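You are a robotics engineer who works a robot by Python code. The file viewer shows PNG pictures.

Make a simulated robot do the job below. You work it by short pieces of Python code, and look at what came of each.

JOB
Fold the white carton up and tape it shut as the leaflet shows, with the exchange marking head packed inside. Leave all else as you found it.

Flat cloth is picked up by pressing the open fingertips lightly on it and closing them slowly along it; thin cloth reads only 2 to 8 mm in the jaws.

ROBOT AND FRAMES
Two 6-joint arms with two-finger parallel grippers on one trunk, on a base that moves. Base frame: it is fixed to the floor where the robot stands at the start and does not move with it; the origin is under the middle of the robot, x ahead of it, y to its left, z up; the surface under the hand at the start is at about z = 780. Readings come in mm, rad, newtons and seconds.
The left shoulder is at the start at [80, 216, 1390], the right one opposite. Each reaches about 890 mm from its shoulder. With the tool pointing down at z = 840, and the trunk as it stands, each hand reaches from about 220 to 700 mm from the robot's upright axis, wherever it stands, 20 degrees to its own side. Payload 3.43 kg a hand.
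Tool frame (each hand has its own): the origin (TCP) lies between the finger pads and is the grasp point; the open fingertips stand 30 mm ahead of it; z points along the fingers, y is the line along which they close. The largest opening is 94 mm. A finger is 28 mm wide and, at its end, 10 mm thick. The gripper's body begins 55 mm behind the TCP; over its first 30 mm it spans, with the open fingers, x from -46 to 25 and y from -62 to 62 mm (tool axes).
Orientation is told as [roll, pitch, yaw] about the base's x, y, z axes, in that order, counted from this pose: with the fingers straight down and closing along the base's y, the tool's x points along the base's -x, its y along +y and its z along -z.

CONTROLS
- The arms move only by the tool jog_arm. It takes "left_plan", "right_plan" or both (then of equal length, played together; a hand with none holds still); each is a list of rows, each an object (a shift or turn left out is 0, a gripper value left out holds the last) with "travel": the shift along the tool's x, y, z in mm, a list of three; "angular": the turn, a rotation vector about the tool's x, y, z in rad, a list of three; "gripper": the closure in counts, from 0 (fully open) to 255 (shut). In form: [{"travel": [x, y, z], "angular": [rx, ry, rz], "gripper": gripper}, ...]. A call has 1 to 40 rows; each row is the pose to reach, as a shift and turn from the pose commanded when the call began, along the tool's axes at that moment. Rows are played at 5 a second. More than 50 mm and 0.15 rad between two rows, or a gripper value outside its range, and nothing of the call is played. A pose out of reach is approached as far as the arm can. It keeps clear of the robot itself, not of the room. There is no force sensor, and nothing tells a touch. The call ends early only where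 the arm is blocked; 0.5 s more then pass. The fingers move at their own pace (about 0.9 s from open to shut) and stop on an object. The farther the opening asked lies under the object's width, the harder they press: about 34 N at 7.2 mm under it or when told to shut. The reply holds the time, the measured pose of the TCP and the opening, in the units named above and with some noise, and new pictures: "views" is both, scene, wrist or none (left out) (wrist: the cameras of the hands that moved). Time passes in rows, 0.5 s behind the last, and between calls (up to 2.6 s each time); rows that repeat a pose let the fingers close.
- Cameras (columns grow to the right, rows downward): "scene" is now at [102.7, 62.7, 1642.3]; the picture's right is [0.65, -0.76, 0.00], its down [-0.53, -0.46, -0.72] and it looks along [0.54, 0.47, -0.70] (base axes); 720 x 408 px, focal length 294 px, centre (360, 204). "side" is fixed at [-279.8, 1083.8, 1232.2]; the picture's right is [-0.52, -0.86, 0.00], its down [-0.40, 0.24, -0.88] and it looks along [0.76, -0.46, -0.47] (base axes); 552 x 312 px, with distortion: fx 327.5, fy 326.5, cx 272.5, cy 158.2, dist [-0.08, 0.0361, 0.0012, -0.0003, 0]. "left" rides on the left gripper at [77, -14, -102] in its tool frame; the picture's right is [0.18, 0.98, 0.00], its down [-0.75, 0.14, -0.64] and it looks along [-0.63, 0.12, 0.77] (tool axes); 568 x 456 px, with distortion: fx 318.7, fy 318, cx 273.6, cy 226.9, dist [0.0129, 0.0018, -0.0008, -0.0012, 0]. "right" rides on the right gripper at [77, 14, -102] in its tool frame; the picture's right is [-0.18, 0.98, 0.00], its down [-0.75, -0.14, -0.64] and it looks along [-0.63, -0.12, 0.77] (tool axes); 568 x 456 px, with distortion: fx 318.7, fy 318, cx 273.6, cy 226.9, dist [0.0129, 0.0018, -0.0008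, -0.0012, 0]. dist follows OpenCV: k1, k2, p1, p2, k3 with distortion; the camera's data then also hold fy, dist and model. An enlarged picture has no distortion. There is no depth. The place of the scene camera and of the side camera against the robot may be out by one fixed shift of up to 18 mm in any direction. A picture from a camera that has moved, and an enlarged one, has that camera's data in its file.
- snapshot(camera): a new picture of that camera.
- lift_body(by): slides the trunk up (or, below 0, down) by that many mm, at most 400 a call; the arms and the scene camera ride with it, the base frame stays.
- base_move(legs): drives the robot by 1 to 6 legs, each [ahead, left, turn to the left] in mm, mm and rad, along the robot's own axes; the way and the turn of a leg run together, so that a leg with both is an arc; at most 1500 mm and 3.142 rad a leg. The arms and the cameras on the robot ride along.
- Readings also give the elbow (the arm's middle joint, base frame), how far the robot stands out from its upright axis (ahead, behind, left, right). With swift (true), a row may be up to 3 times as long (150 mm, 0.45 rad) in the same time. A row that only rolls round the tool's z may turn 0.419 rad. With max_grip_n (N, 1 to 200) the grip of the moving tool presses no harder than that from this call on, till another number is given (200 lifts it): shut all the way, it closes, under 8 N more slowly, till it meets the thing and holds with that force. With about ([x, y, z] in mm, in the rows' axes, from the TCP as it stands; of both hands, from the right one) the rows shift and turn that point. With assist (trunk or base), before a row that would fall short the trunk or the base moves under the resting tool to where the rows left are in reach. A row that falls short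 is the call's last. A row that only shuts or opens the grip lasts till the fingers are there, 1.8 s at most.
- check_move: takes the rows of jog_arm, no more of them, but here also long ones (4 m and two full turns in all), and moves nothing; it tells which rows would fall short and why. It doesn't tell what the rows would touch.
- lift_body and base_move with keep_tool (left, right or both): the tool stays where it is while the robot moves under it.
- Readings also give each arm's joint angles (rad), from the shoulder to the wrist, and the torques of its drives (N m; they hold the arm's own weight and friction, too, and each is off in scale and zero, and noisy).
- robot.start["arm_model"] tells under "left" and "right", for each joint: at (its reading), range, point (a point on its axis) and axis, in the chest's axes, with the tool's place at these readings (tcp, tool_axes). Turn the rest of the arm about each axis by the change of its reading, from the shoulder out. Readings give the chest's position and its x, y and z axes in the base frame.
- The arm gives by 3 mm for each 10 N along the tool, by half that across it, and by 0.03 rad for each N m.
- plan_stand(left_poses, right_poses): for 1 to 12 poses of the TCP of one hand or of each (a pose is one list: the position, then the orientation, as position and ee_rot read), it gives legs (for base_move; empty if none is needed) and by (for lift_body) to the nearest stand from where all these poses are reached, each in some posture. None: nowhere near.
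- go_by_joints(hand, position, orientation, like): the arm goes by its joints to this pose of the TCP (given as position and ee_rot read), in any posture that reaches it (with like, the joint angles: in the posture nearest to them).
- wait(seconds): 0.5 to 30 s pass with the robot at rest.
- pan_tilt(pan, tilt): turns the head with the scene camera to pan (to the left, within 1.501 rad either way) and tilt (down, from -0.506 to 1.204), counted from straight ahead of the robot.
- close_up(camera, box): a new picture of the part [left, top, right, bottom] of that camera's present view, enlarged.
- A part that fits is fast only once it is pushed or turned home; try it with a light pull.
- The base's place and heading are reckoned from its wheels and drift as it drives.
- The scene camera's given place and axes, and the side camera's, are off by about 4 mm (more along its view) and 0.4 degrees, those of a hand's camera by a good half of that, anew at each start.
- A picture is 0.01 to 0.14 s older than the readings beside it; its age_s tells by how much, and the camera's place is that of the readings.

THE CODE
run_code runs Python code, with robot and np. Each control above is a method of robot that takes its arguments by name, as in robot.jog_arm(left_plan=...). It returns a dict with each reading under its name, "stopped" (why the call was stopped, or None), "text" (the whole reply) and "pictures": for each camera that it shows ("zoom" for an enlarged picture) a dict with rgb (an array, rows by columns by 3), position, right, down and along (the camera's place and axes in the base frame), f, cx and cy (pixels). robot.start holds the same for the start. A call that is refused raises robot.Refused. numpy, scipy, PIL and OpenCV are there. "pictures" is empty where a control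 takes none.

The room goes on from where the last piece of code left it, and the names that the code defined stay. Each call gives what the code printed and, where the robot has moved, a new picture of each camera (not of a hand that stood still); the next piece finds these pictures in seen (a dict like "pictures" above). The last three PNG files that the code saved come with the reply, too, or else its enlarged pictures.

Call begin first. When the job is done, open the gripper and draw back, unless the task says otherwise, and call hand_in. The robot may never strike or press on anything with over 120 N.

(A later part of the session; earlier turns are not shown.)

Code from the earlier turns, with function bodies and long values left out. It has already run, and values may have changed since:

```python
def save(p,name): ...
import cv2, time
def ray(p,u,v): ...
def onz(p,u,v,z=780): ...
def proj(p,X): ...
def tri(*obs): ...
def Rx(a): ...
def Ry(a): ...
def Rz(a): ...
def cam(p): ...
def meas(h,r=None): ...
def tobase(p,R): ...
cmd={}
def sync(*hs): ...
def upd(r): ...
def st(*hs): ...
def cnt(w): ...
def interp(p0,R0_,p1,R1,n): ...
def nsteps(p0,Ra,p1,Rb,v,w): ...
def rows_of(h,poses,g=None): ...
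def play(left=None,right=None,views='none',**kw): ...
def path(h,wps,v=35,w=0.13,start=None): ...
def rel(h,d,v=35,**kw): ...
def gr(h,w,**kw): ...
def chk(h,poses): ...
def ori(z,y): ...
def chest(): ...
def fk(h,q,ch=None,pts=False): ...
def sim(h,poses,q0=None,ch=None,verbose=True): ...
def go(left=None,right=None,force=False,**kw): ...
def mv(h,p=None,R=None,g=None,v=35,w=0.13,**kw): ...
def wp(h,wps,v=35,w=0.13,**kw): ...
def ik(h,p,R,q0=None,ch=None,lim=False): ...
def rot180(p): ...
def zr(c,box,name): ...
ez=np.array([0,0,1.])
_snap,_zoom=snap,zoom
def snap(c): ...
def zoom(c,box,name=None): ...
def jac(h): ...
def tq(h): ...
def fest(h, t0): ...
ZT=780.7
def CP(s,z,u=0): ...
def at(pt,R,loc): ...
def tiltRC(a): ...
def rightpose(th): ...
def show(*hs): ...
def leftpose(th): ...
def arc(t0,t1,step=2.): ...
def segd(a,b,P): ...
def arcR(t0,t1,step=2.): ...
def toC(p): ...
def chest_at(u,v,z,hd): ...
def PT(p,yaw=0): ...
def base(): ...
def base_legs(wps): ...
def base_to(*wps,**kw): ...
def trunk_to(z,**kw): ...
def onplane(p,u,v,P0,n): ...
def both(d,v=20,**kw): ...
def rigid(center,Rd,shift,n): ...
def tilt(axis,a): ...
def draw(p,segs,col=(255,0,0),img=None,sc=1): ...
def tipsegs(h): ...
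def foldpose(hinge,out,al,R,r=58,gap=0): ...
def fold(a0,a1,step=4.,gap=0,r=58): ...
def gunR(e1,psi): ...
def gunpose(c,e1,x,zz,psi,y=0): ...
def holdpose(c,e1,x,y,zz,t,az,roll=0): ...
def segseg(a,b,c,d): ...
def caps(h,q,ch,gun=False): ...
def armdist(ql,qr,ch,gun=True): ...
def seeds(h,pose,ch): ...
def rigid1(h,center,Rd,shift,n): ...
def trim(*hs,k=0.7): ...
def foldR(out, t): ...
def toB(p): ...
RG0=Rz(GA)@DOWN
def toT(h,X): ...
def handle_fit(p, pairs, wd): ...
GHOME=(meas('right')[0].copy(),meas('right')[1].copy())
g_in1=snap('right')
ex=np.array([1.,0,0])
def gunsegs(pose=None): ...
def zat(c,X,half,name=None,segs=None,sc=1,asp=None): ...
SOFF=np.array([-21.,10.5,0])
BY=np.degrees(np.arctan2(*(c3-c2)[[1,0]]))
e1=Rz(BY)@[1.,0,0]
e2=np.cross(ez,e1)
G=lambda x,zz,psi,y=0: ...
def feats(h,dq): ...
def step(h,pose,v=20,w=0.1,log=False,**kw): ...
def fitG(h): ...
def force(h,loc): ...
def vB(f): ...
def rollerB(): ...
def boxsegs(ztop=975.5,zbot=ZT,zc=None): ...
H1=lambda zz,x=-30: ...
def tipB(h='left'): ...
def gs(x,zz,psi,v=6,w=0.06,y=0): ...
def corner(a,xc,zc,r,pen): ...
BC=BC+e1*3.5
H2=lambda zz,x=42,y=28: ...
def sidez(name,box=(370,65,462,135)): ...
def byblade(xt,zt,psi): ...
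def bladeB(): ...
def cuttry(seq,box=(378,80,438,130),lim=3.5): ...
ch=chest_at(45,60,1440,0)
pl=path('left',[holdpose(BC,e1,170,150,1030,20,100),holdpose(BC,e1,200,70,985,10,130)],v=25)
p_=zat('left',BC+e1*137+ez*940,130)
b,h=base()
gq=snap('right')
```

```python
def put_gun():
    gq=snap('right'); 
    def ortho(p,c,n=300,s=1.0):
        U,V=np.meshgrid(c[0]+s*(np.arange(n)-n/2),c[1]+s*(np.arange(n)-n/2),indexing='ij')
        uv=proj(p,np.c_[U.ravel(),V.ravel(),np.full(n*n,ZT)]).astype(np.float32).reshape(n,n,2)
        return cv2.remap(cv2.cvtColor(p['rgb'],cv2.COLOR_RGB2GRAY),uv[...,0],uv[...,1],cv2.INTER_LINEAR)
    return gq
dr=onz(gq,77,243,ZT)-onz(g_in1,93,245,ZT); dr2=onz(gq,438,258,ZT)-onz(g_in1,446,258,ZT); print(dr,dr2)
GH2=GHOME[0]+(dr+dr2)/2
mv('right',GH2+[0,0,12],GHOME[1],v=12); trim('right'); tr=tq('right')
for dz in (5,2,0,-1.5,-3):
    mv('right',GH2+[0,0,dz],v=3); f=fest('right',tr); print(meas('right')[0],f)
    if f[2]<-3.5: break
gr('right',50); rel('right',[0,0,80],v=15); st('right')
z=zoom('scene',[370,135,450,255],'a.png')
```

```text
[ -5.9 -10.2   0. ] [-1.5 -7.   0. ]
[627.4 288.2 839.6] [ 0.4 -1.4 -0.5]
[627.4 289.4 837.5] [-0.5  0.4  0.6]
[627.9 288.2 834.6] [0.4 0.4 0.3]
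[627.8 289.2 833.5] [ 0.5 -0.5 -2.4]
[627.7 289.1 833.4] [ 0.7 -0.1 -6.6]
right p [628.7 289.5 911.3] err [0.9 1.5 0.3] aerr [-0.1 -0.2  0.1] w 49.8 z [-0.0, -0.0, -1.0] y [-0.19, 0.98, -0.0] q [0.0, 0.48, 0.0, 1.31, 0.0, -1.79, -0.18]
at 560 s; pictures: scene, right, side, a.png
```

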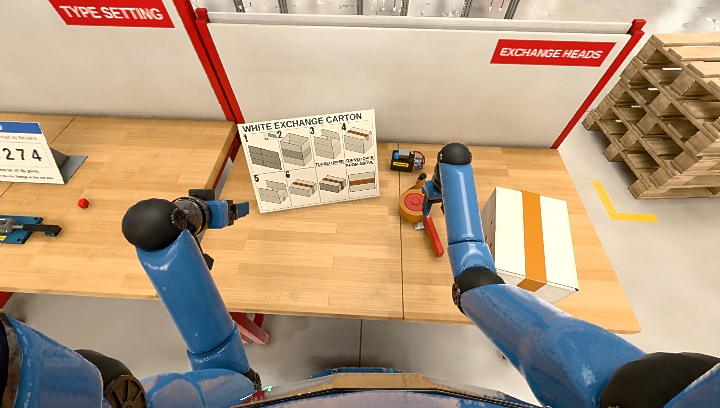

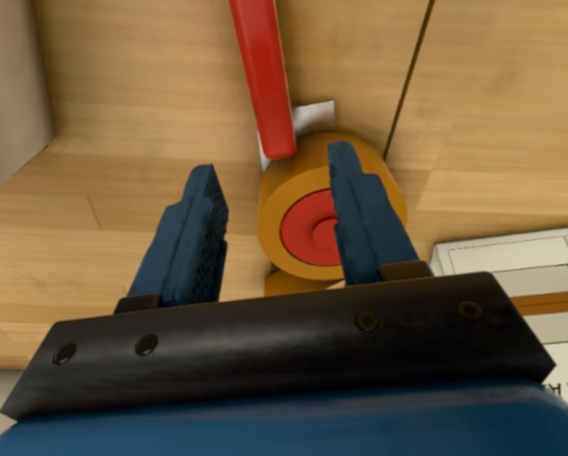

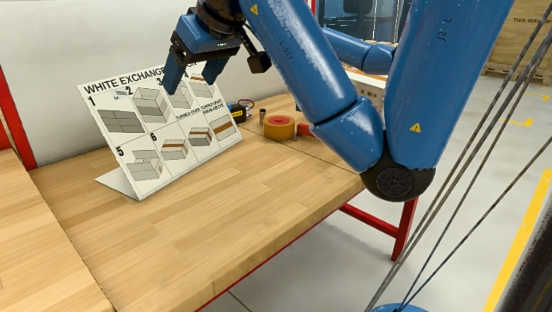

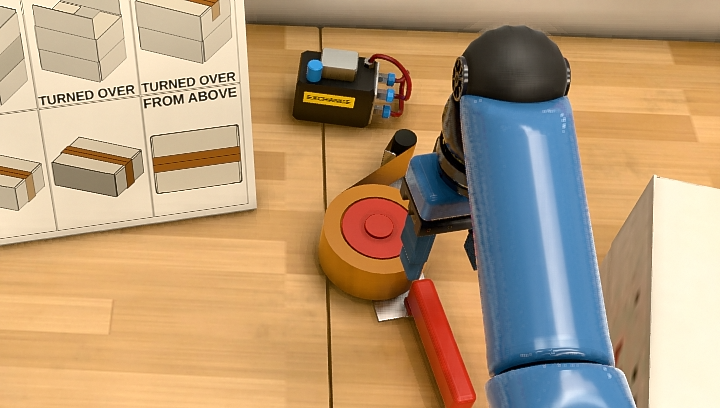

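```python
wp('right',[([700,330,950],PT(70,5)),([790,355,925],PT(58,0))]); trim('right'); st('right')
h1=snap('right'); h1z=zat('right',[920,365,815],110); save(rot180(h1z),'a.png')
hs=zat('side',[920,380,815],35,'b.png')
wp('right',[([800,290,915],PT(55,30))]); h2z=zat('right',[920,365,815],110); save(rot180(h2z),'c.png')
```

```text
right p [788.1 357.4 924.8] err [-0.6  0.7 -0.1] aerr [ 0.  -0.   0.1] w 49.8 z [0.53, 0.0, -0.85] y [-0.0, 1.0, 0.0] q [-0.12, 0.68, 0.0, 0.91, -0.07, -1.03, 0.13]
at 564 s; pictures: scene, right, side, a.png, b.png, c.png
```

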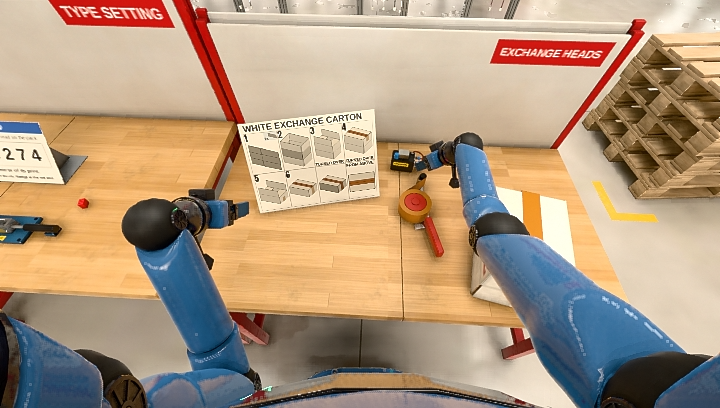

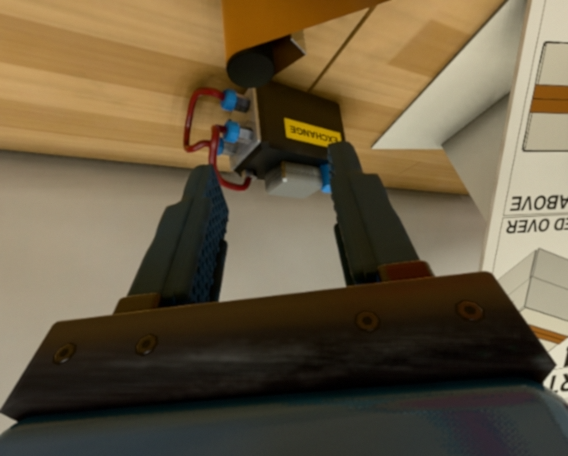

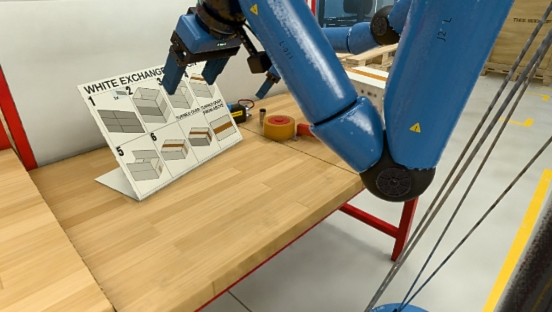

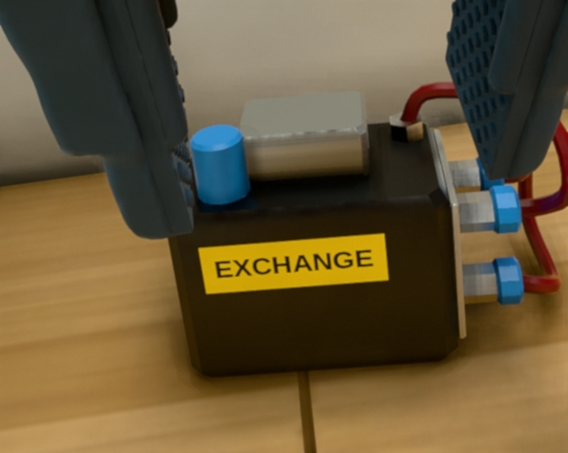

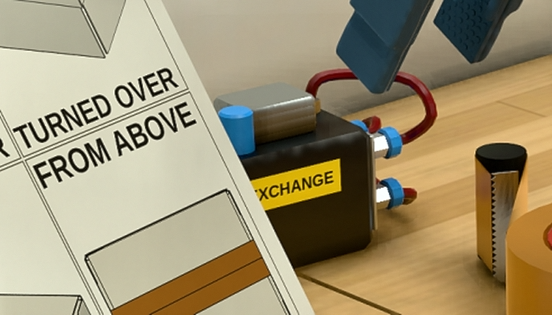

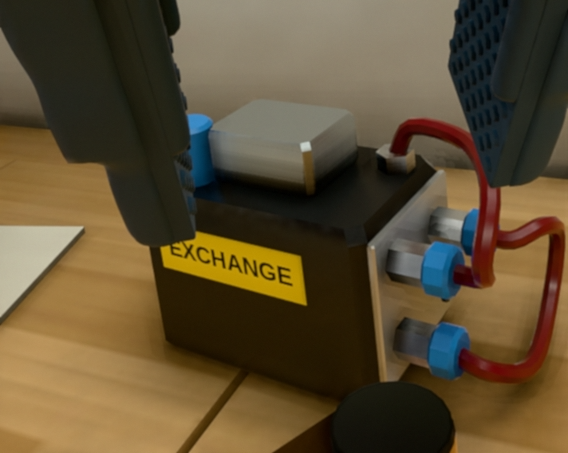

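```python
def un(p,u,v): H,Wd=p['rgb'].shape[:2]; return (p,Wd-1-u,H-1-v)
HP={}
for nm,a,c in (('labTR',(385,234),(302,259)),('labBR',(388,280),(306,305)),('labBL',(206,293),(162,266)),('botL',(200,374),(166,341)),('fit',(405,122),(396,150)),('plateTF',(452,194),(369,246)),('plateTB',(430,128),(444,170)),('grey',(366,128),(308,143)),('blue',(217,137),(196,122)),('hose',(430,90),(420,127))):
    X,e=tri(un(h1z,*a),un(h2z,*c)); HP[nm]=X; print(nm,X,e)
print(np.degrees(np.arctan2(*(HP['labBL']-HP['labBR'])[[1,0]]))-90)
print(onz(*un(h1z,200,374),ZT),onz(*un(h1z,450,358),ZT))
```

```text
labTR [876.1 336.1 833. ] [0.6, 0.6]
labBR [875.8 336.6 817.5] [0.3, 0.3]
labBL [884.5 391.4 817.9] [0.5, 0.5]
botL [888.3 398.  785.4] [0.6, 0.6]
fit [916.5 319.1 848.8] [0.1, 0.1]
plateTF [875.9 314.9 841.3] [1.8, 1.8]
plateTB [929.5 307.4 837.5] [0.7, 0.7]
grey [889.8 336.7 862.2] [0.0, 0.0]
blue [901.5 381.5 861.3] [0.1, 0.1]
hose [915.  310.  858.9] [0.8, 0.8]
-9.073856818600248
[894.8 398.8 780.7] [880.3 317.9 780.7]
at 564 s; pictures: none, as the robot has not moved
```

```python
wp('right',[([700,300,1000],PT(60,10)),([560,270,1080],PT(55,15))])
BC=BC+e1*6+np.array([-3,-8,0])
def sqR(side,psi):   # side +1: left hand (on the +e2 side)
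    zt=-side*e2; a=np.radians(psi); x=np.cos(a)*e1+np.sin(a)*ez
    return np.array([x,np.cross(zt,x),zt]).T
def sq(side,y,zz,psi,x=0): return BC+e1*x+e2*side*(y+30)+ez*zz, sqR(side,psi)
for d in (500,560,620):
  for zt in (1300,1380,1460):
    b=BC-e1*d; ch=chest_at(b[0],b[1],zt,BY); out=[]
    for h,s in (('left',1),('right',-1)):
        ps=[sq(s,*a) for a in ((130,925,180),(88,925,180),(88,1000,180),(88,1000,135),(88,1000,90),(88,912,90),(130,912,90))]
        m,qs=sim(h,ps,np.array([0.2,0.3,0,1.4,1.5,-1.7,-0.4 if s>0 else 0.2]),ch,False); out.append((round(m,2),np.round(qs[1],2).tolist(),np.round(qs[-1],2).tolist()))
    print(d,zt,out[0],out[1][0])
```

```text
500 1300 (np.float64(0.09), [0.25, 0.22, 0.0, 1.37, 1.58, -1.82, 0.02], [0.34, 0.26, 0.0, 1.27, 1.56, -1.91, 1.53]) 0.1
500 1380 (np.float64(0.11), [0.25, 0.28, 0.0, 1.03, 1.51, -1.81, -0.27], [0.34, 0.35, 0.0, 0.88, 1.45, -1.89, 1.21]) 0.11
500 1460 (-9, [0.25, 0.45, 0.0, 0.49, 1.42, -1.77, -0.65], [0.34, 0.68, 0.0, 0.0, 1.29, -1.79, 0.65]) -9
560 1300 (np.float64(0.14), [0.22, 0.41, 0.0, 1.1, 1.56, -1.79, -0.07], [0.3, 0.46, 0.0, 0.98, 1.53, -1.87, 1.43]) 0.14
560 1380 (-9, [0.22, 0.54, 0.0, 0.62, 1.48, -1.77, -0.43], [0.3, 0.84, 0.0, -0.03, 1.36, -1.79, 0.78]) -9
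560 1460 (-9, [0.22, 0.74, 0.0, 0.0, 1.39, -1.73, -0.84], [0.3, 0.74, 0.0, 0.0, 1.32, -1.79, 0.71]) -9
620 1300 (np.float64(0.18), [0.2, 0.66, 0.0, 0.67, 1.52, -1.76, -0.24], [0.27, 0.79, 0.0, 0.38, 1.46, -1.82, 1.15]) 0.18
620 1380 (-9, [0.2, 0.88, 0.0, 0.0, 1.44, -1.73, -0.7], [0.27, 0.88, 0.0, 0.0, 1.38, -1.79, 0.85]) -9
620 1460 (-9, [0.2, 0.8, 0.0, 0.0, 1.41, -1.73, -0.79], [0.27, 0.8, 0.0, 0.0, 1.34, -1.8, 0.76]) -9
at 566 s; pictures: scene, right, side
```

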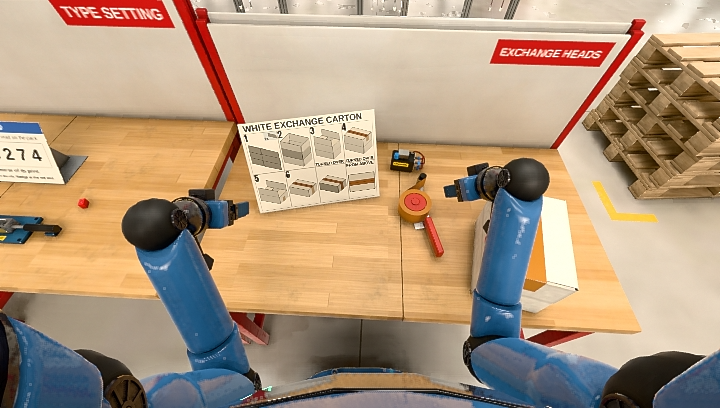

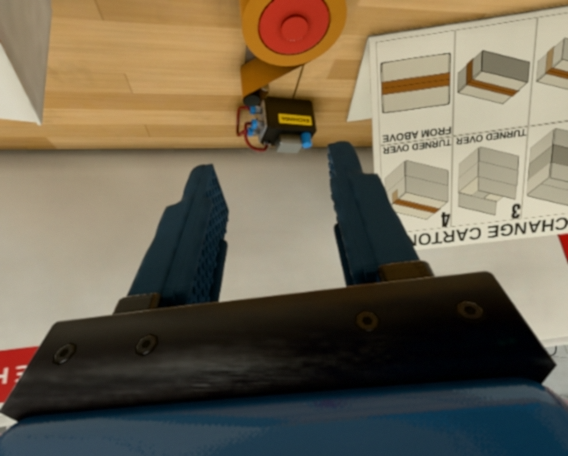

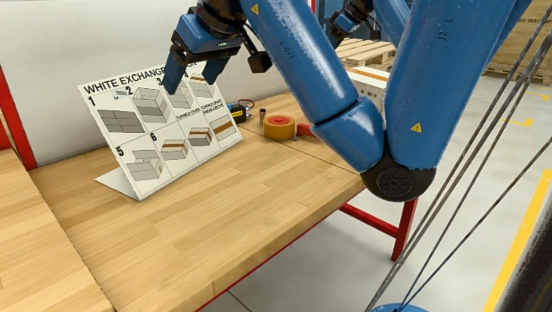

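```python
b=BC-e1*560; b0,h0=base()
base_to((b[0],b0[1],h0),(b[0],b[1],h0),(b[0],b[1],BY)); st()
def midR(side,t): # between pointing forward-down and pointing inward
    return None
pl=path('left',[(BC-e1*30+e2*230+ez*1020,PT(35,BY-50)),sq(1,135,965,180)]); pr=path('right',[(BC-e1*30-e2*230+ez*1020,PT(35,BY+50)),sq(-1,135,965,180)])
sim('left',pl); sim('right',pr); print(chk('left',pl),chk('right',pr))
z=zoom('scene',[280,150,440,310]); save(draw(z,boxsegs(973),(0,255,0),sc=2),'a.png')
```

```text
base (array([-27.2, 225.3,   0. ]), np.float64(-15.813635145610723))
left p [ 485.8  396.3 1112.8] err [0. 0. 0.] aerr [0. 0. 0.] w 70.4 z [0.62, -0.18, -0.76] y [0.27, 0.96, 0.0] q [0.35, 0.02, 0.0, 2.52, 0.23, -1.86, -0.21]
right p [ 419.4 -145.5 1082.4] err [0. 0. 0.] aerr [0. 0. 0.] w 49.8 z [0.57, -0.02, -0.82] y [0.02, 1.0, -0.01] q [0.14, 0.18, 0.0, 2.22, 0.23, -1.83, -0.28]
left sim: n 20 margin 0.10 at (0, 3) err 0.000 jump 0.14 elbow zmin 1027 q_end [0.31, 0.51, 0.0, 0.77, 1.48, -1.86, -0.3]
right sim: n 19 margin 0.13 at (18, 5) err 0.000 jump 0.14 elbow zmin 1032 q_end [0.31, 0.53, 0.0, 0.73, 1.47, -1.87, -0.32]
every row is in reach every row is in reach
at 570 s; pictures: scene, right, left, side, a.png
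```

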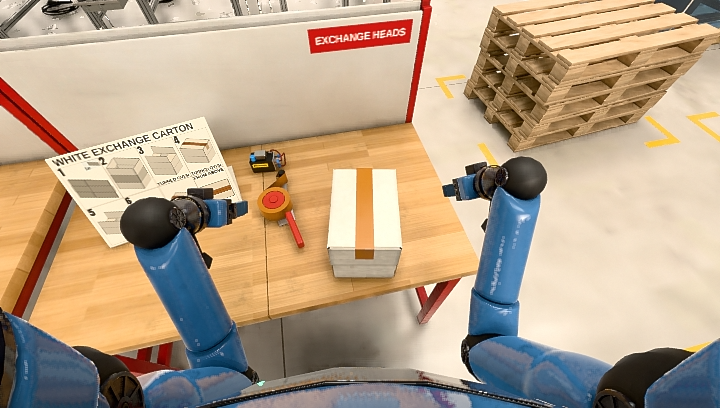

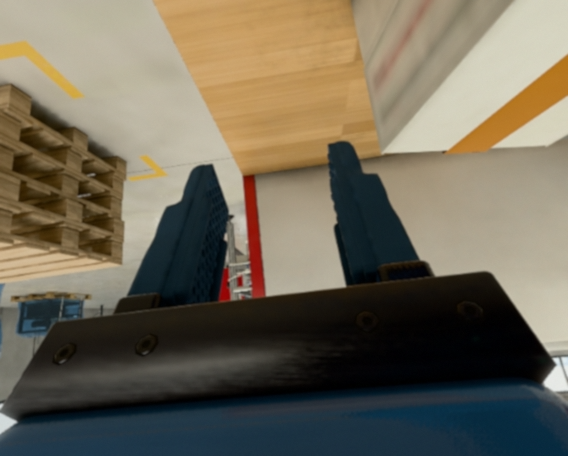

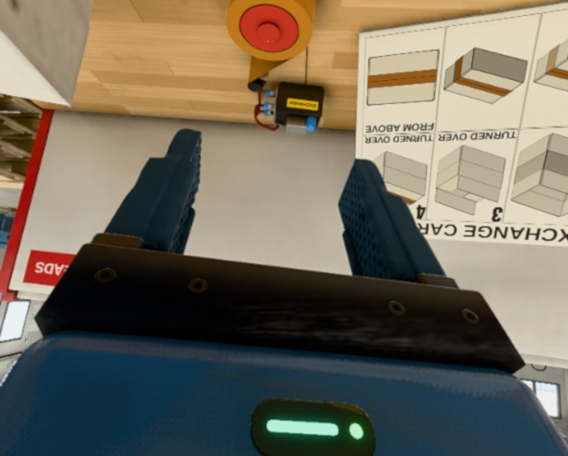

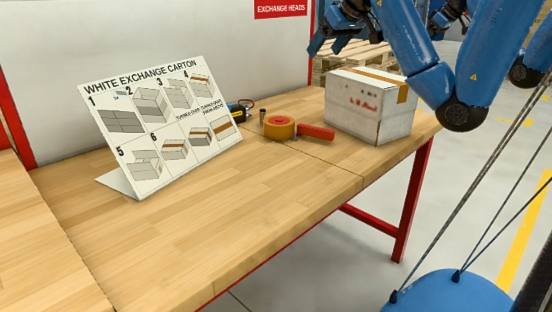

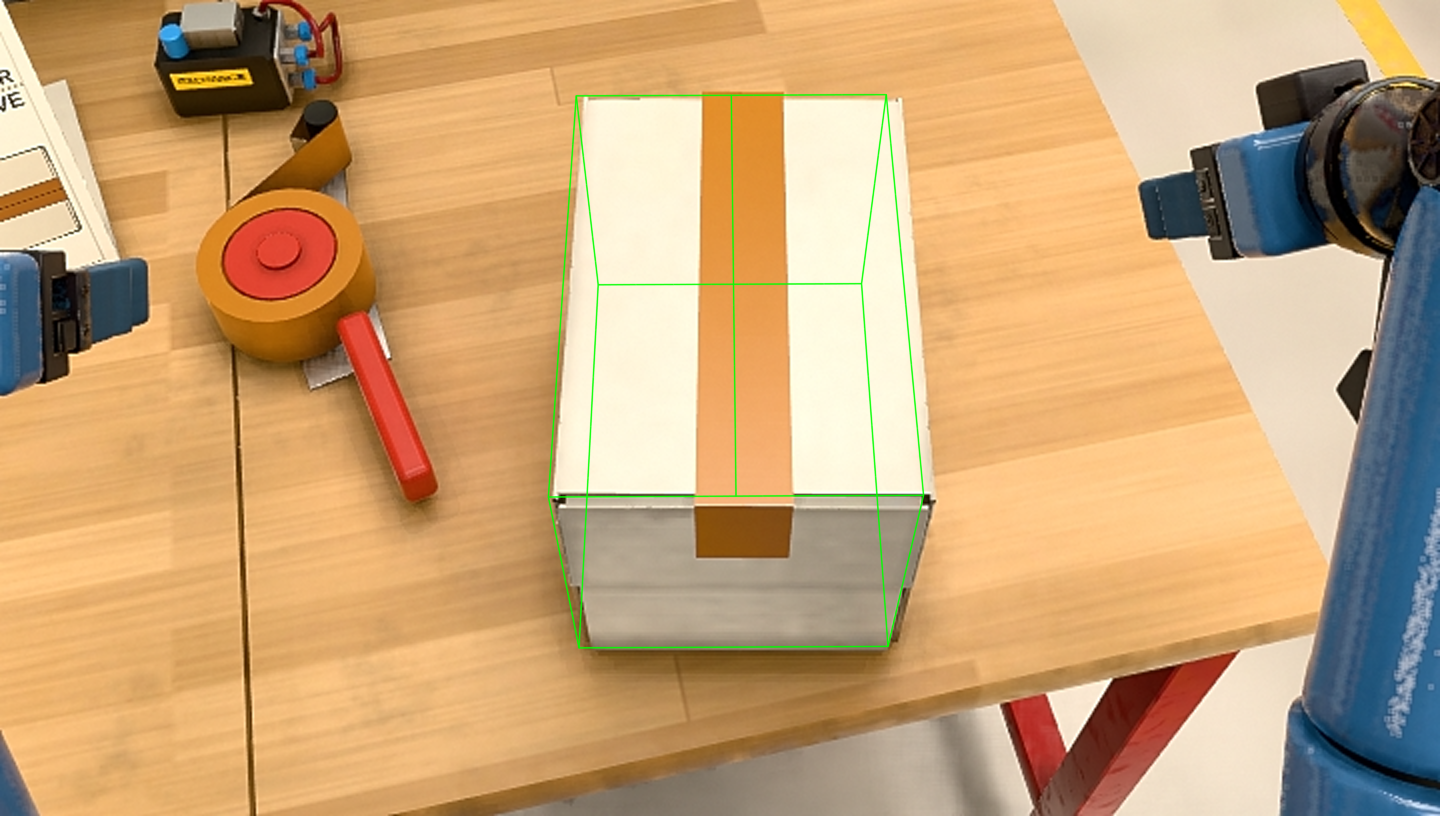

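```python
def snap(c):
    p=dict(_snap(c))
    if c=='scene': p['off']=Rz(base()[1])@SOFF
    return p
def zoom(c,box,name=None):
    p=dict(_zoom(c,box,name))
    if c=='scene': p['off']=Rz(base()[1])@SOFF
    return p
z['off']=Rz(base()[1])@SOFF
def fitbox(p,nl,nr,fr,fl,zz):
    global BC,BY,e1,e2
    c=[onz(p,*uv,zz) for uv in (nl,nr,fr,fl)]
    a=(c[2]+c[3]-c[0]-c[1])/2; b=(c[0]+c[3]-c[1]-c[2])/2
    print('L',np.linalg.norm(a).round(1),'W',np.linalg.norm(b).round(1),'yaws',np.degrees(np.arctan2(a[1],a[0])).round(2),(np.degrees(np.arctan2(b[1],b[0]))-90).round(2))
    BY=np.degrees(np.arctan2(a[1],a[0])); e1=Rz(BY)@[1.,0,0]; e2=np.cross(ez,e1); BC=np.mean(c,0); BC[2]=0; print(BC)
fitbox(z,(277,250),(467,251),(451,49),(292,49),972)
pl=path('left',[(BC-e1*30+e2*230+ez*1020,PT(35,BY-50)),sq(1,130,965,180)+(cnt(50),)]); pr=path('right',[(BC-e1*30-e2*230+ez*1020,PT(35,BY+50)),sq(-1,130,965,180)+(cnt(50),)])
go(left=pl,right=pr); trunk_to(1310,keep_tool='both')
def sq2(y,zz,psi,x=0,v=10,w=0.07):
    pl=path('left',[sq(1,y,zz,psi,x)],v,w); pr=path('right',[sq(-1,y,zz,psi,x)],v,w)
    n=max(len(pl),len(pr)); pl=interp(*cmd['left'],*sq(1,y,zz,psi,x),n); pr=interp(*cmd['right'],*sq(-1,y,zz,psi,x),n)
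    go(left=pl,right=pr)
def tips():
    return [toB(meas(h)[0]+30*meas(h)[1][:,2]) for h in('left','right')]
sq2(110,924,180); trim('left','right'); sq2(102,924,180); trim('left','right',k=0.4); print(tips())
```

```text
L 263.6 W 186.0 yaws -16.1 -15.88
[509.5  72.5   0. ]
[array([  0.2, 102.8, 923.9]), array([   0.5, -103. ,  924.4])]
at 579 s; pictures: scene, right, left, side
```

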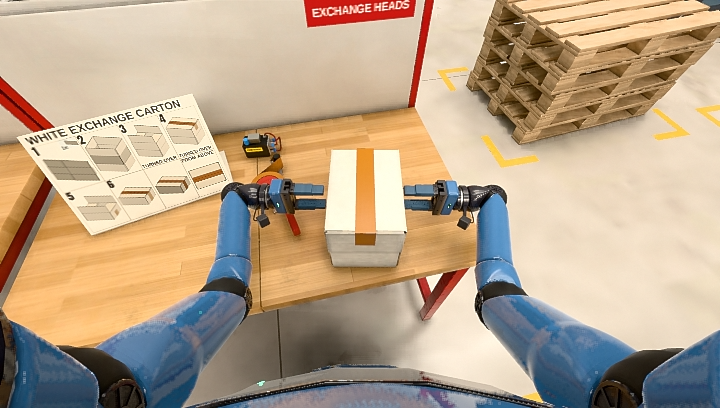

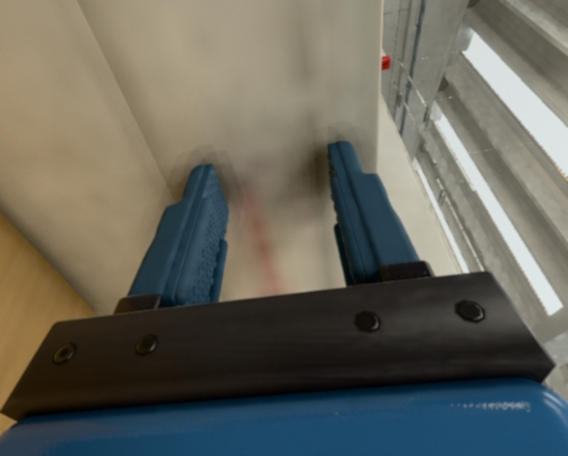

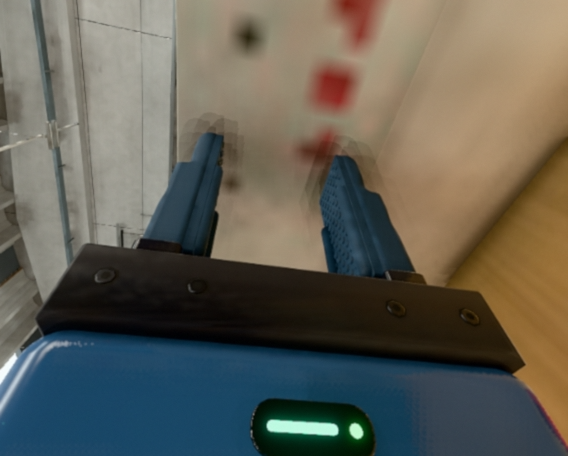

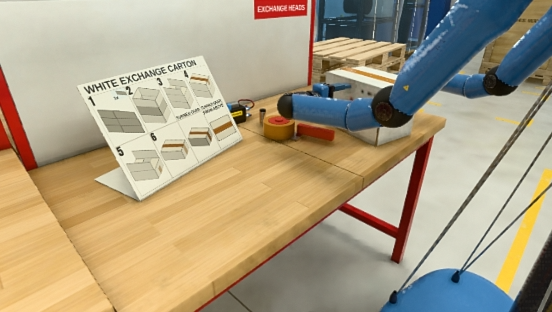

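```python
tl=tq('left'); tr=tq('right')
def sqst(): 
    fl,fr=vB(fest('left',tl)),vB(fest('right',tr)); print(*tips(),fl,fr); return (fr[1]-fl[1])/2
for y in (97,94,92,90,88.5,87,85.5):
    sq2(y,924,180,v=3); f=sqst()
    if f>13: break
YS=y; print(YS)
sq2(YS,945,180,v=5); sqst()
```

```text
[ -0.5  97.1 922.3] [ -1.  -97.4 924.5] [-0.9 -0.1  1.1] [ 2.4  1.1 -0.7]
[  0.   93.3 922.7] [  1.1 -94.6 925. ] [ 0.6 -1.   0.4] [ 0.6  1.6 -0. ]
[ -0.4  93.6 923.1] [ -1.2 -93.5 924.3] [-2.1 -2.1  2.2] [ 3.   4.7 -0.9]
[  0.   93.5 922.9] [ -1.2 -93.4 924.3] [-2.1 -7.8  1.3] [ 3.2  9.3 -0.9]
[  0.9  94.  923.9] [ -1.3 -93.5 924.3] [-1.7 -9.3  1.9] [ 3.4 14.8 -0.5]
[  1.   94.1 923.8] [ -1.2 -93.3 924.2] [ -0.8 -11.2   0.5] [ 2.9 17.4 -0.4]
87
[  1.   92.5 944.9] [ -0.7 -92.9 945.6] [ -0.8 -12.3   1.5] [ 0.6 19.6 -0.2]
at 584 s; pictures: scene, right, left, side
```

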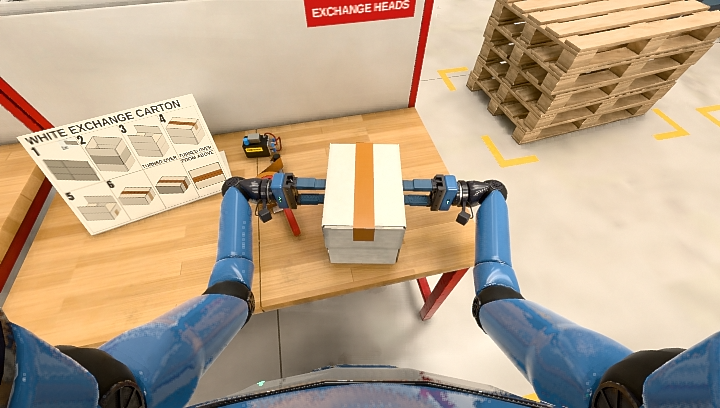

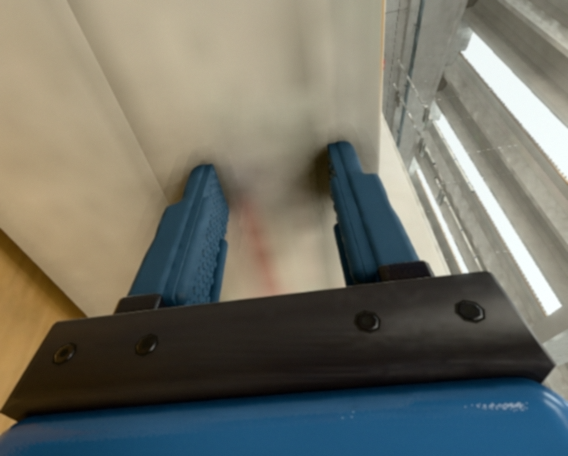

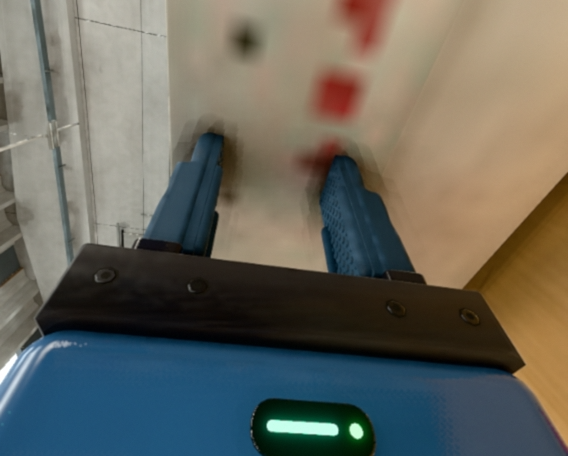

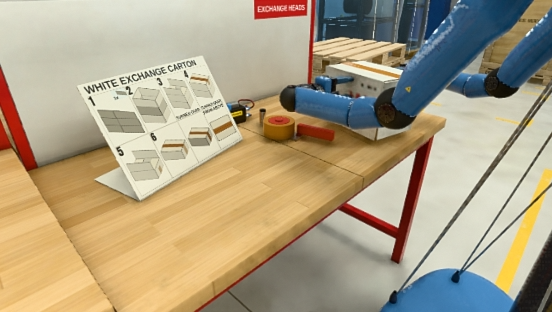

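```python
sq2(YS,995,180,v=8); sqst()
sq2(YS,995,135,w=0.05); sqst(); a_=snap('left')
sq2(YS,995,90,w=0.05); sqst(); b_=snap('left')
save(np.hstack([a_['rgb'],b_['rgb']]),'a.png')
```

```text
[  0.7  92.8 995.5] [  1.2 -94.5 995.4] [ -1.9 -12.1   1.4] [ 2.9 17.8  1.3]
[  0.1  92.9 995.4] [  1.1 -95.1 995.2] [ -0.3 -12.7   2.1] [ 2.  17.5  0.2]
[  0.   92.6 995.4] [  1.2 -94.6 995.4] [  1.2 -13.3   0.9] [-0.8 19.2  0.9]
at 593 s; pictures: scene, right, left, side, a.png
```

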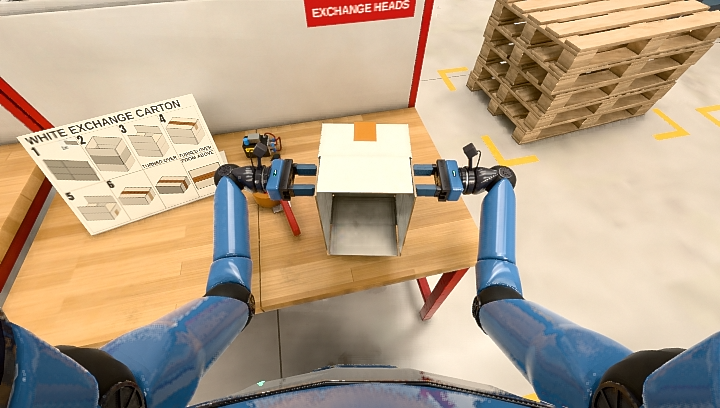

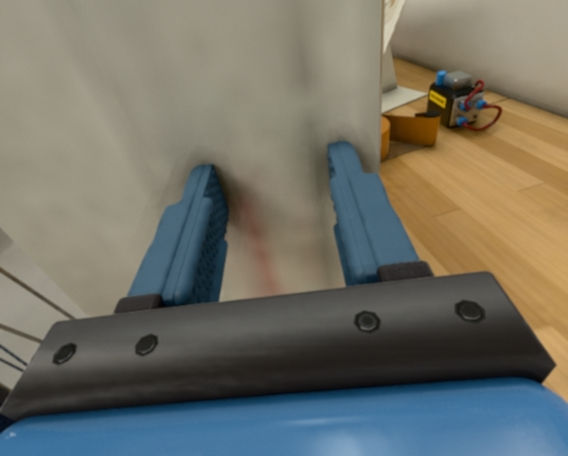

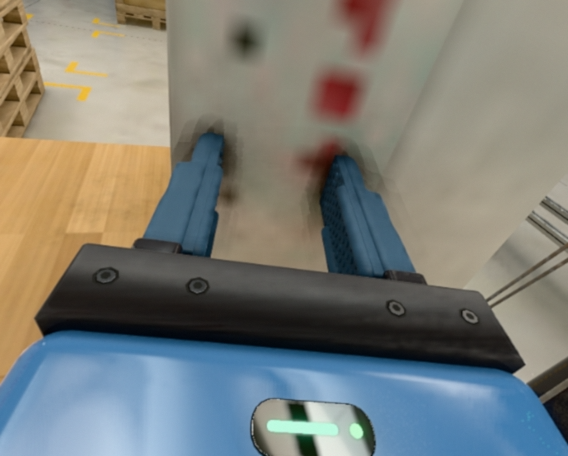

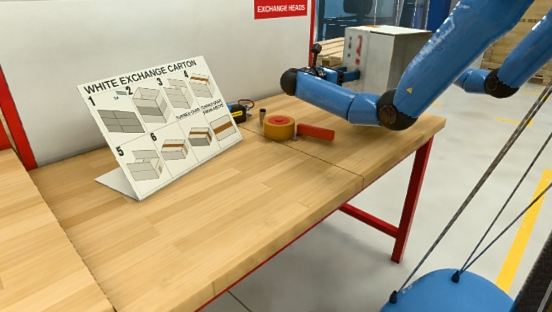

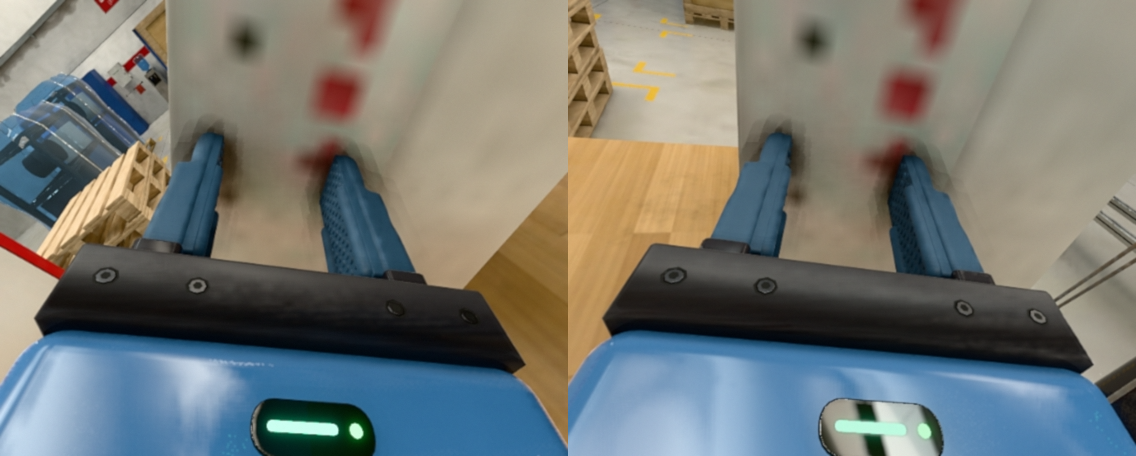

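```python
sq2(YS,921,90,v=10); sqst(); t1l,t1r=tq('left'),tq('right')
for zz in (918,916,914.5,913,911.5,910,908.5,907):
    sq2(YS,zz,90,v=3); fz=fest('left',t1l)[2]+fest('right',t1r)[2]; print(zz,*tips(),fz)
    if fz<-3.5: break
ZS=zz
sq2(YS,ZS+1,90); sq2(100,ZS+1,90,v=3); sq2(125,ZS+5,90,v=8)
z=zoom('scene',[280,130,450,300],'a.png')
```

```text
[ -0.1  93.2 921.2] [ -0.2 -93.9 922.4] [  1.  -11.5   0.9] [-1.2 17.9  0.9]
918 [  0.8  91.9 918. ] [  0.4 -92.8 919.9] -0.002685653608104799
916 [ -0.5  94.2 915.5] [ -0.7 -94.6 917.6] -0.0994437881709418
914.5 [  0.7  92.9 914.1] [  1.8 -94.2 916.2] 0.2936728015618549
913 [  1.1  92.8 912.5] [  1.3 -94.  915. ] 0.4193038454398903
911.5 [ -0.2  92.1 912.2] [  1.  -94.9 913.5] 0.49705331762980204
910 [ -1.   93.1 910.9] [ -0.3 -94.4 913. ] -3.1085552449040694
908.5 [ -0.9  93.  910.9] [ -0.3 -94.4 912.9] -10.868306136441278
at 602 s; pictures: scene, right, left, side, a.png
```

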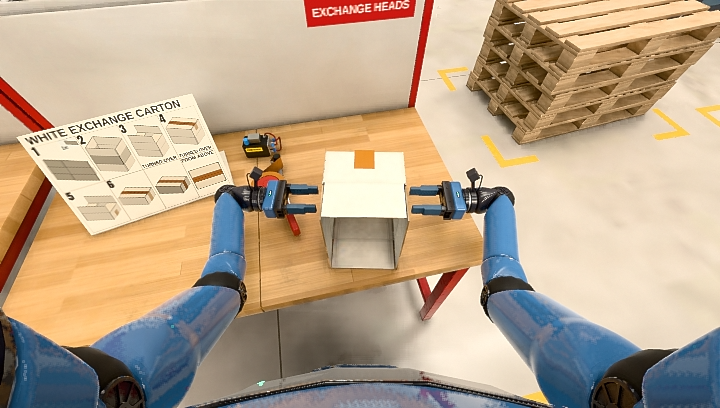

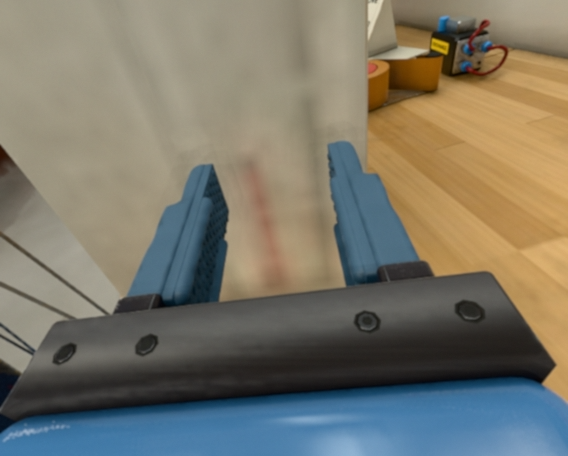

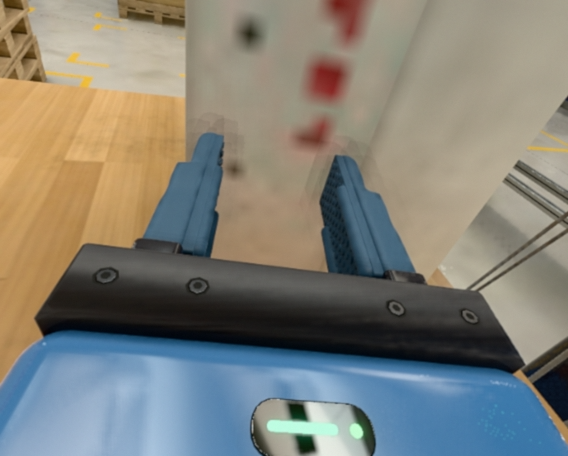

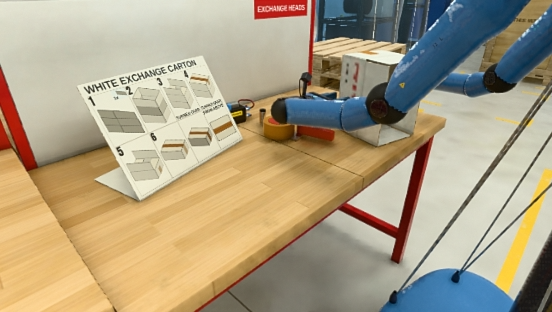

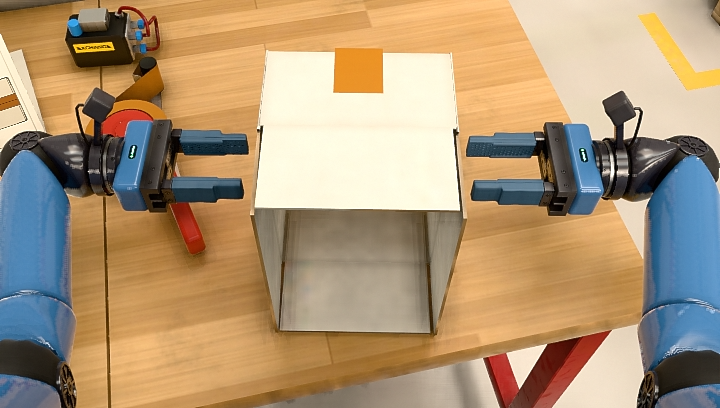

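```python
for uv,zz in (((251,209),1038),((466,217),1038),((276,332),786),((437,335),786)): print(toB(onz(z,*uv,zz)))
sq2(130,940,90); b,h=base()
r=upd(robot.base_move(legs=[[-225,0,0]])); sync(); print(base(),*tips())
PB=lambda x,y,zz: BC+e1*x+e2*y+ez*zz
pl=path('left',[sq(1,130,960,180,-240),(PB(-270,170,980),PT(35,BY-45)),(PB(-250,110,950),PT(25,BY))]); pr=path('right',[sq(-1,130,960,180,-240),(PB(-270,-170,980),PT(35,BY+45)),(PB(-250,-110,950),PT(25,BY))])
sim('left',pl); sim('right',pr); print(chk('left',pl),chk('right',pr))
```

```text
[-135.7   95.9 1038. ]
[-142.5  -88.6 1038. ]
[-139.9   95.   786. ]
[-142.1  -89.7  786. ]
(array([-246.1,  284.5,    0. ]), np.float64(-15.699043586584558)) [-224.5  125.   940.9] [-225.8 -134.   942.9]
left sim: n 33 margin 0.12 at (12, 5) err 0.000 jump 0.25 elbow zmin 947 q_end [-0.36, -0.15, 0.0, 2.12, -0.42, -0.91, 0.43]
right sim: n 33 margin 0.13 at (12, 5) err 0.000 jump 0.25 elbow zmin 947 q_end [-0.38, -0.15, 0.0, 2.12, -0.45, -0.92, 0.45]
every row is in reach every row is in reach
at 605 s; pictures: scene, right, left, side
```

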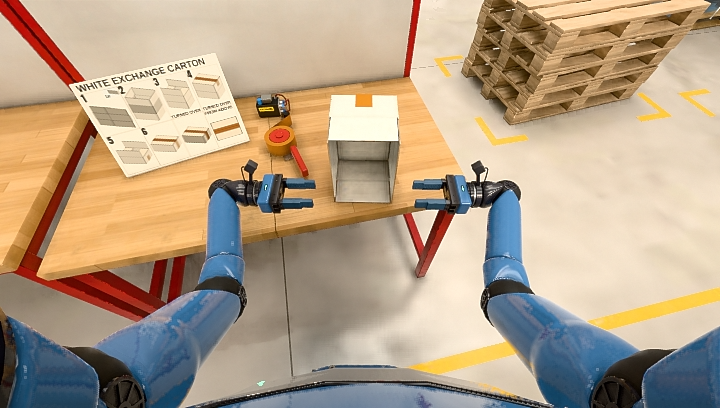

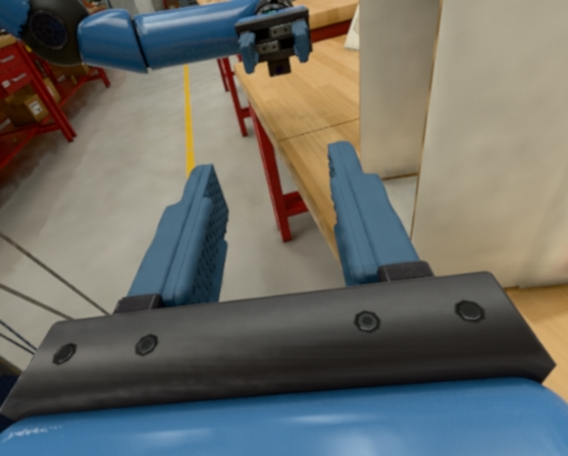

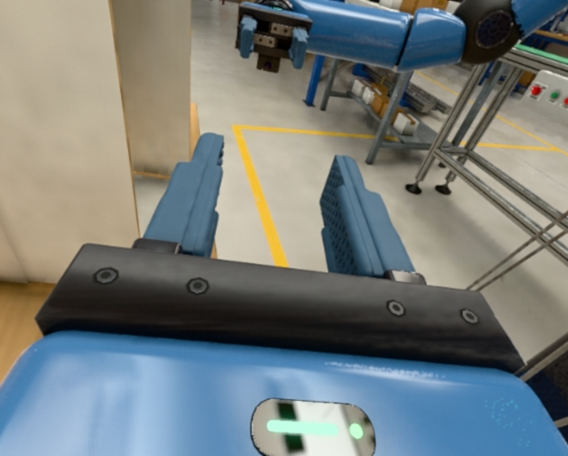

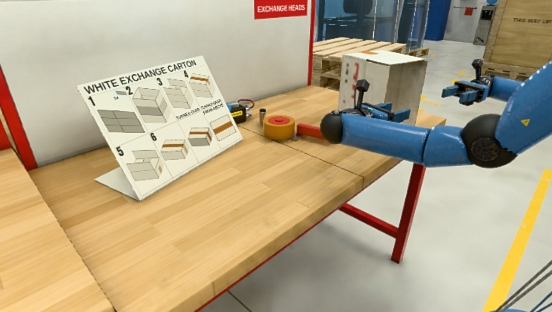

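```python
go(left=pl,right=pr); trunk_to(1210,keep_tool='both')
RP=PT(0,BY)
go(left=path('left',[(PB(-205,95,915),RP)],v=20),right=path('right',[(PB(-205,-89,915),RP)],v=20)); trim('left','right'); st()
wl,wr=snap('left'),snap('right')
z=zoom('scene',[290,50,440,230],'a.png')
```

```text
left p [338.8 219.4 916.6] err [-0.  -0.4  0.5] aerr [-0.1 -0.  -0.1] w 50.5 z [0.96, -0.28, 0.0] y [0.28, 0.96, -0.0] q [-0.38, -0.09, 0.0, 1.99, -0.89, -0.5, 0.83]
right p [288.2  42.8 915.1] err [ 0.1 -0.3  0. ] aerr [ 0.  -0.1  0. ] w 49.6 z [0.96, -0.28, 0.0] y [0.28, 0.96, 0.0] q [-0.41, -0.08, 0.0, 1.98, -0.96, -0.52, 0.89]
at 616 s; pictures: scene, right, left, side, a.png
```

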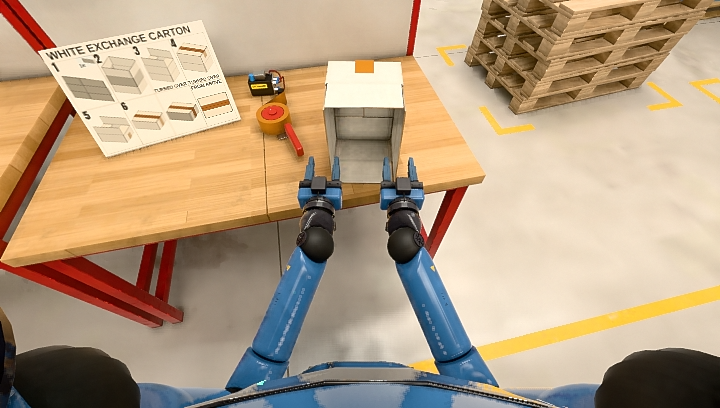

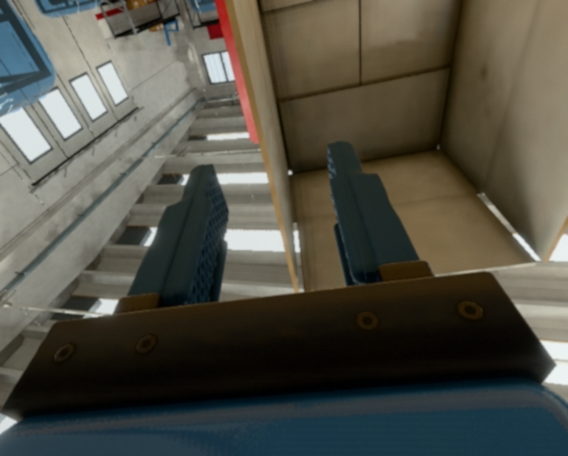

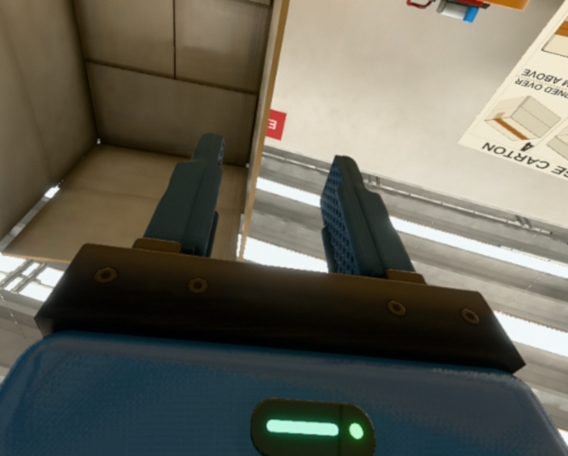

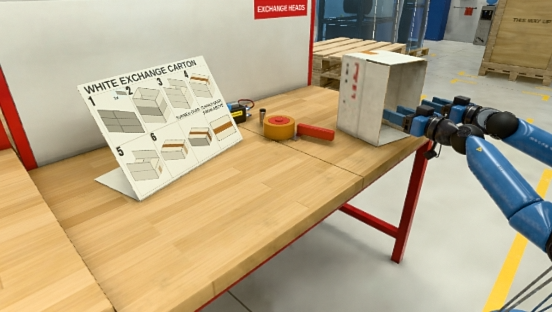

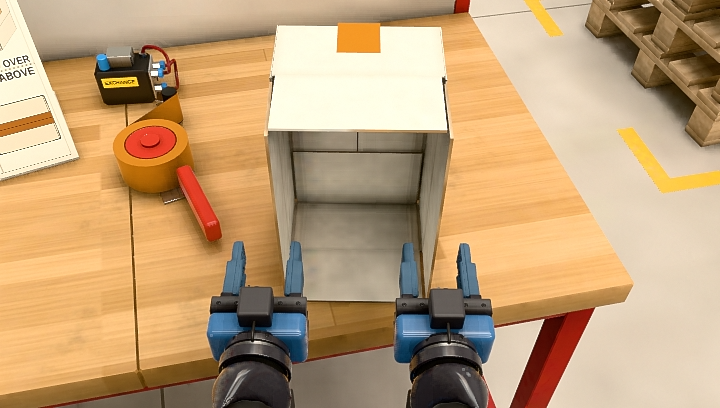

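```python
yl=np.mean([toB(onplane(wl,*uv,PB(-140,0,0),e1))[1] for uv in ((285,2),(268,95))]); yr=np.mean([toB(onplane(wr,*uv,PB(-140,0,0),e1))[1] for uv in ((231,2),(252,100))])
print([toB(onplane(wl,*uv,PB(-140,0,0),e1)) for uv in ((285,2),(268,95),(242,250))],[toB(onplane(wr,*uv,PB(-140,0,0),e1)) for uv in ((231,2),(252,100),(295,285))])
print([toB(onz(z,*uv,1038)) for uv in ((265,131),(452,139))])
go(left=path('left',[(PB(-190,yl,915),RP),(PB(-126,yl,915),RP)],v=15),right=path('right',[(PB(-190,yr,915),RP),(PB(-128,yr,915),RP)],v=15))
tl=tq('left'); tr=tq('right')
go(left=[cmd['left']+(cnt(14),)],right=[cmd['right']+(cnt(14),)])
go(left=[cmd['left']+(255,)],right=[cmd['right']+(255,)],max_grip_n=20); st()
both([0,0,20],v=5); st(); print(vB(fest('left',tl)),vB(fest('right',tr)))
```

```text
[array([-140. ,   87.9,  854.1]), array([-140. ,   87.5,  893.1]), array([-140. ,   88.2, 1004.1])] [array([-140. ,  -95. ,  850.3]), array([-140. ,  -95.6,  891.3]), array([-140. ,  -95.2, 1039.7])]
[array([-127.8,   92.9, 1038. ]), array([-139.8,  -91.9, 1038. ])]
left p [412.2 192.6 914.1] err [-0.5  0.9 -0.9] aerr [-0.1 -0.   0.3] w 7.3 z [0.96, -0.27, 0.0] y [0.27, 0.96, -0.0] q [-0.33, 0.12, 0.0, 1.75, -0.87, -0.44, 0.82]
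right p [360.2  17.  913.6] err [ 0.2  0.5 -1.4] aerr [-0.2  0.4 -0.1] w 6.8 z [0.96, -0.28, -0.01] y [0.28, 0.96, -0.0] q [-0.32, 0.1, 0.0, 1.77, -0.83, -0.44, 0.78]
left p [414.5 192.1 935.7] err [1.7 0.4 0.7] aerr [0.  0.  0.3] w 7.3 z [0.96, -0.27, -0.0] y [0.27, 0.96, 0.0] q [-0.33, 0.13, 0.0, 1.8, -0.77, -0.49, 0.71]
right p [359.6  15.8 933.1] err [-0.5 -0.7 -1.9] aerr [0.2 0.5 0.1] w 6.8 z [0.96, -0.28, -0.01] y [0.28, 0.96, 0.0] q [-0.32, 0.12, 0.0, 1.82, -0.74, -0.49, 0.68]
[-3.6  0.6  3.7] [ 0.8 -0.8 -1.5]
at 622 s; pictures: scene, right, left, side
```

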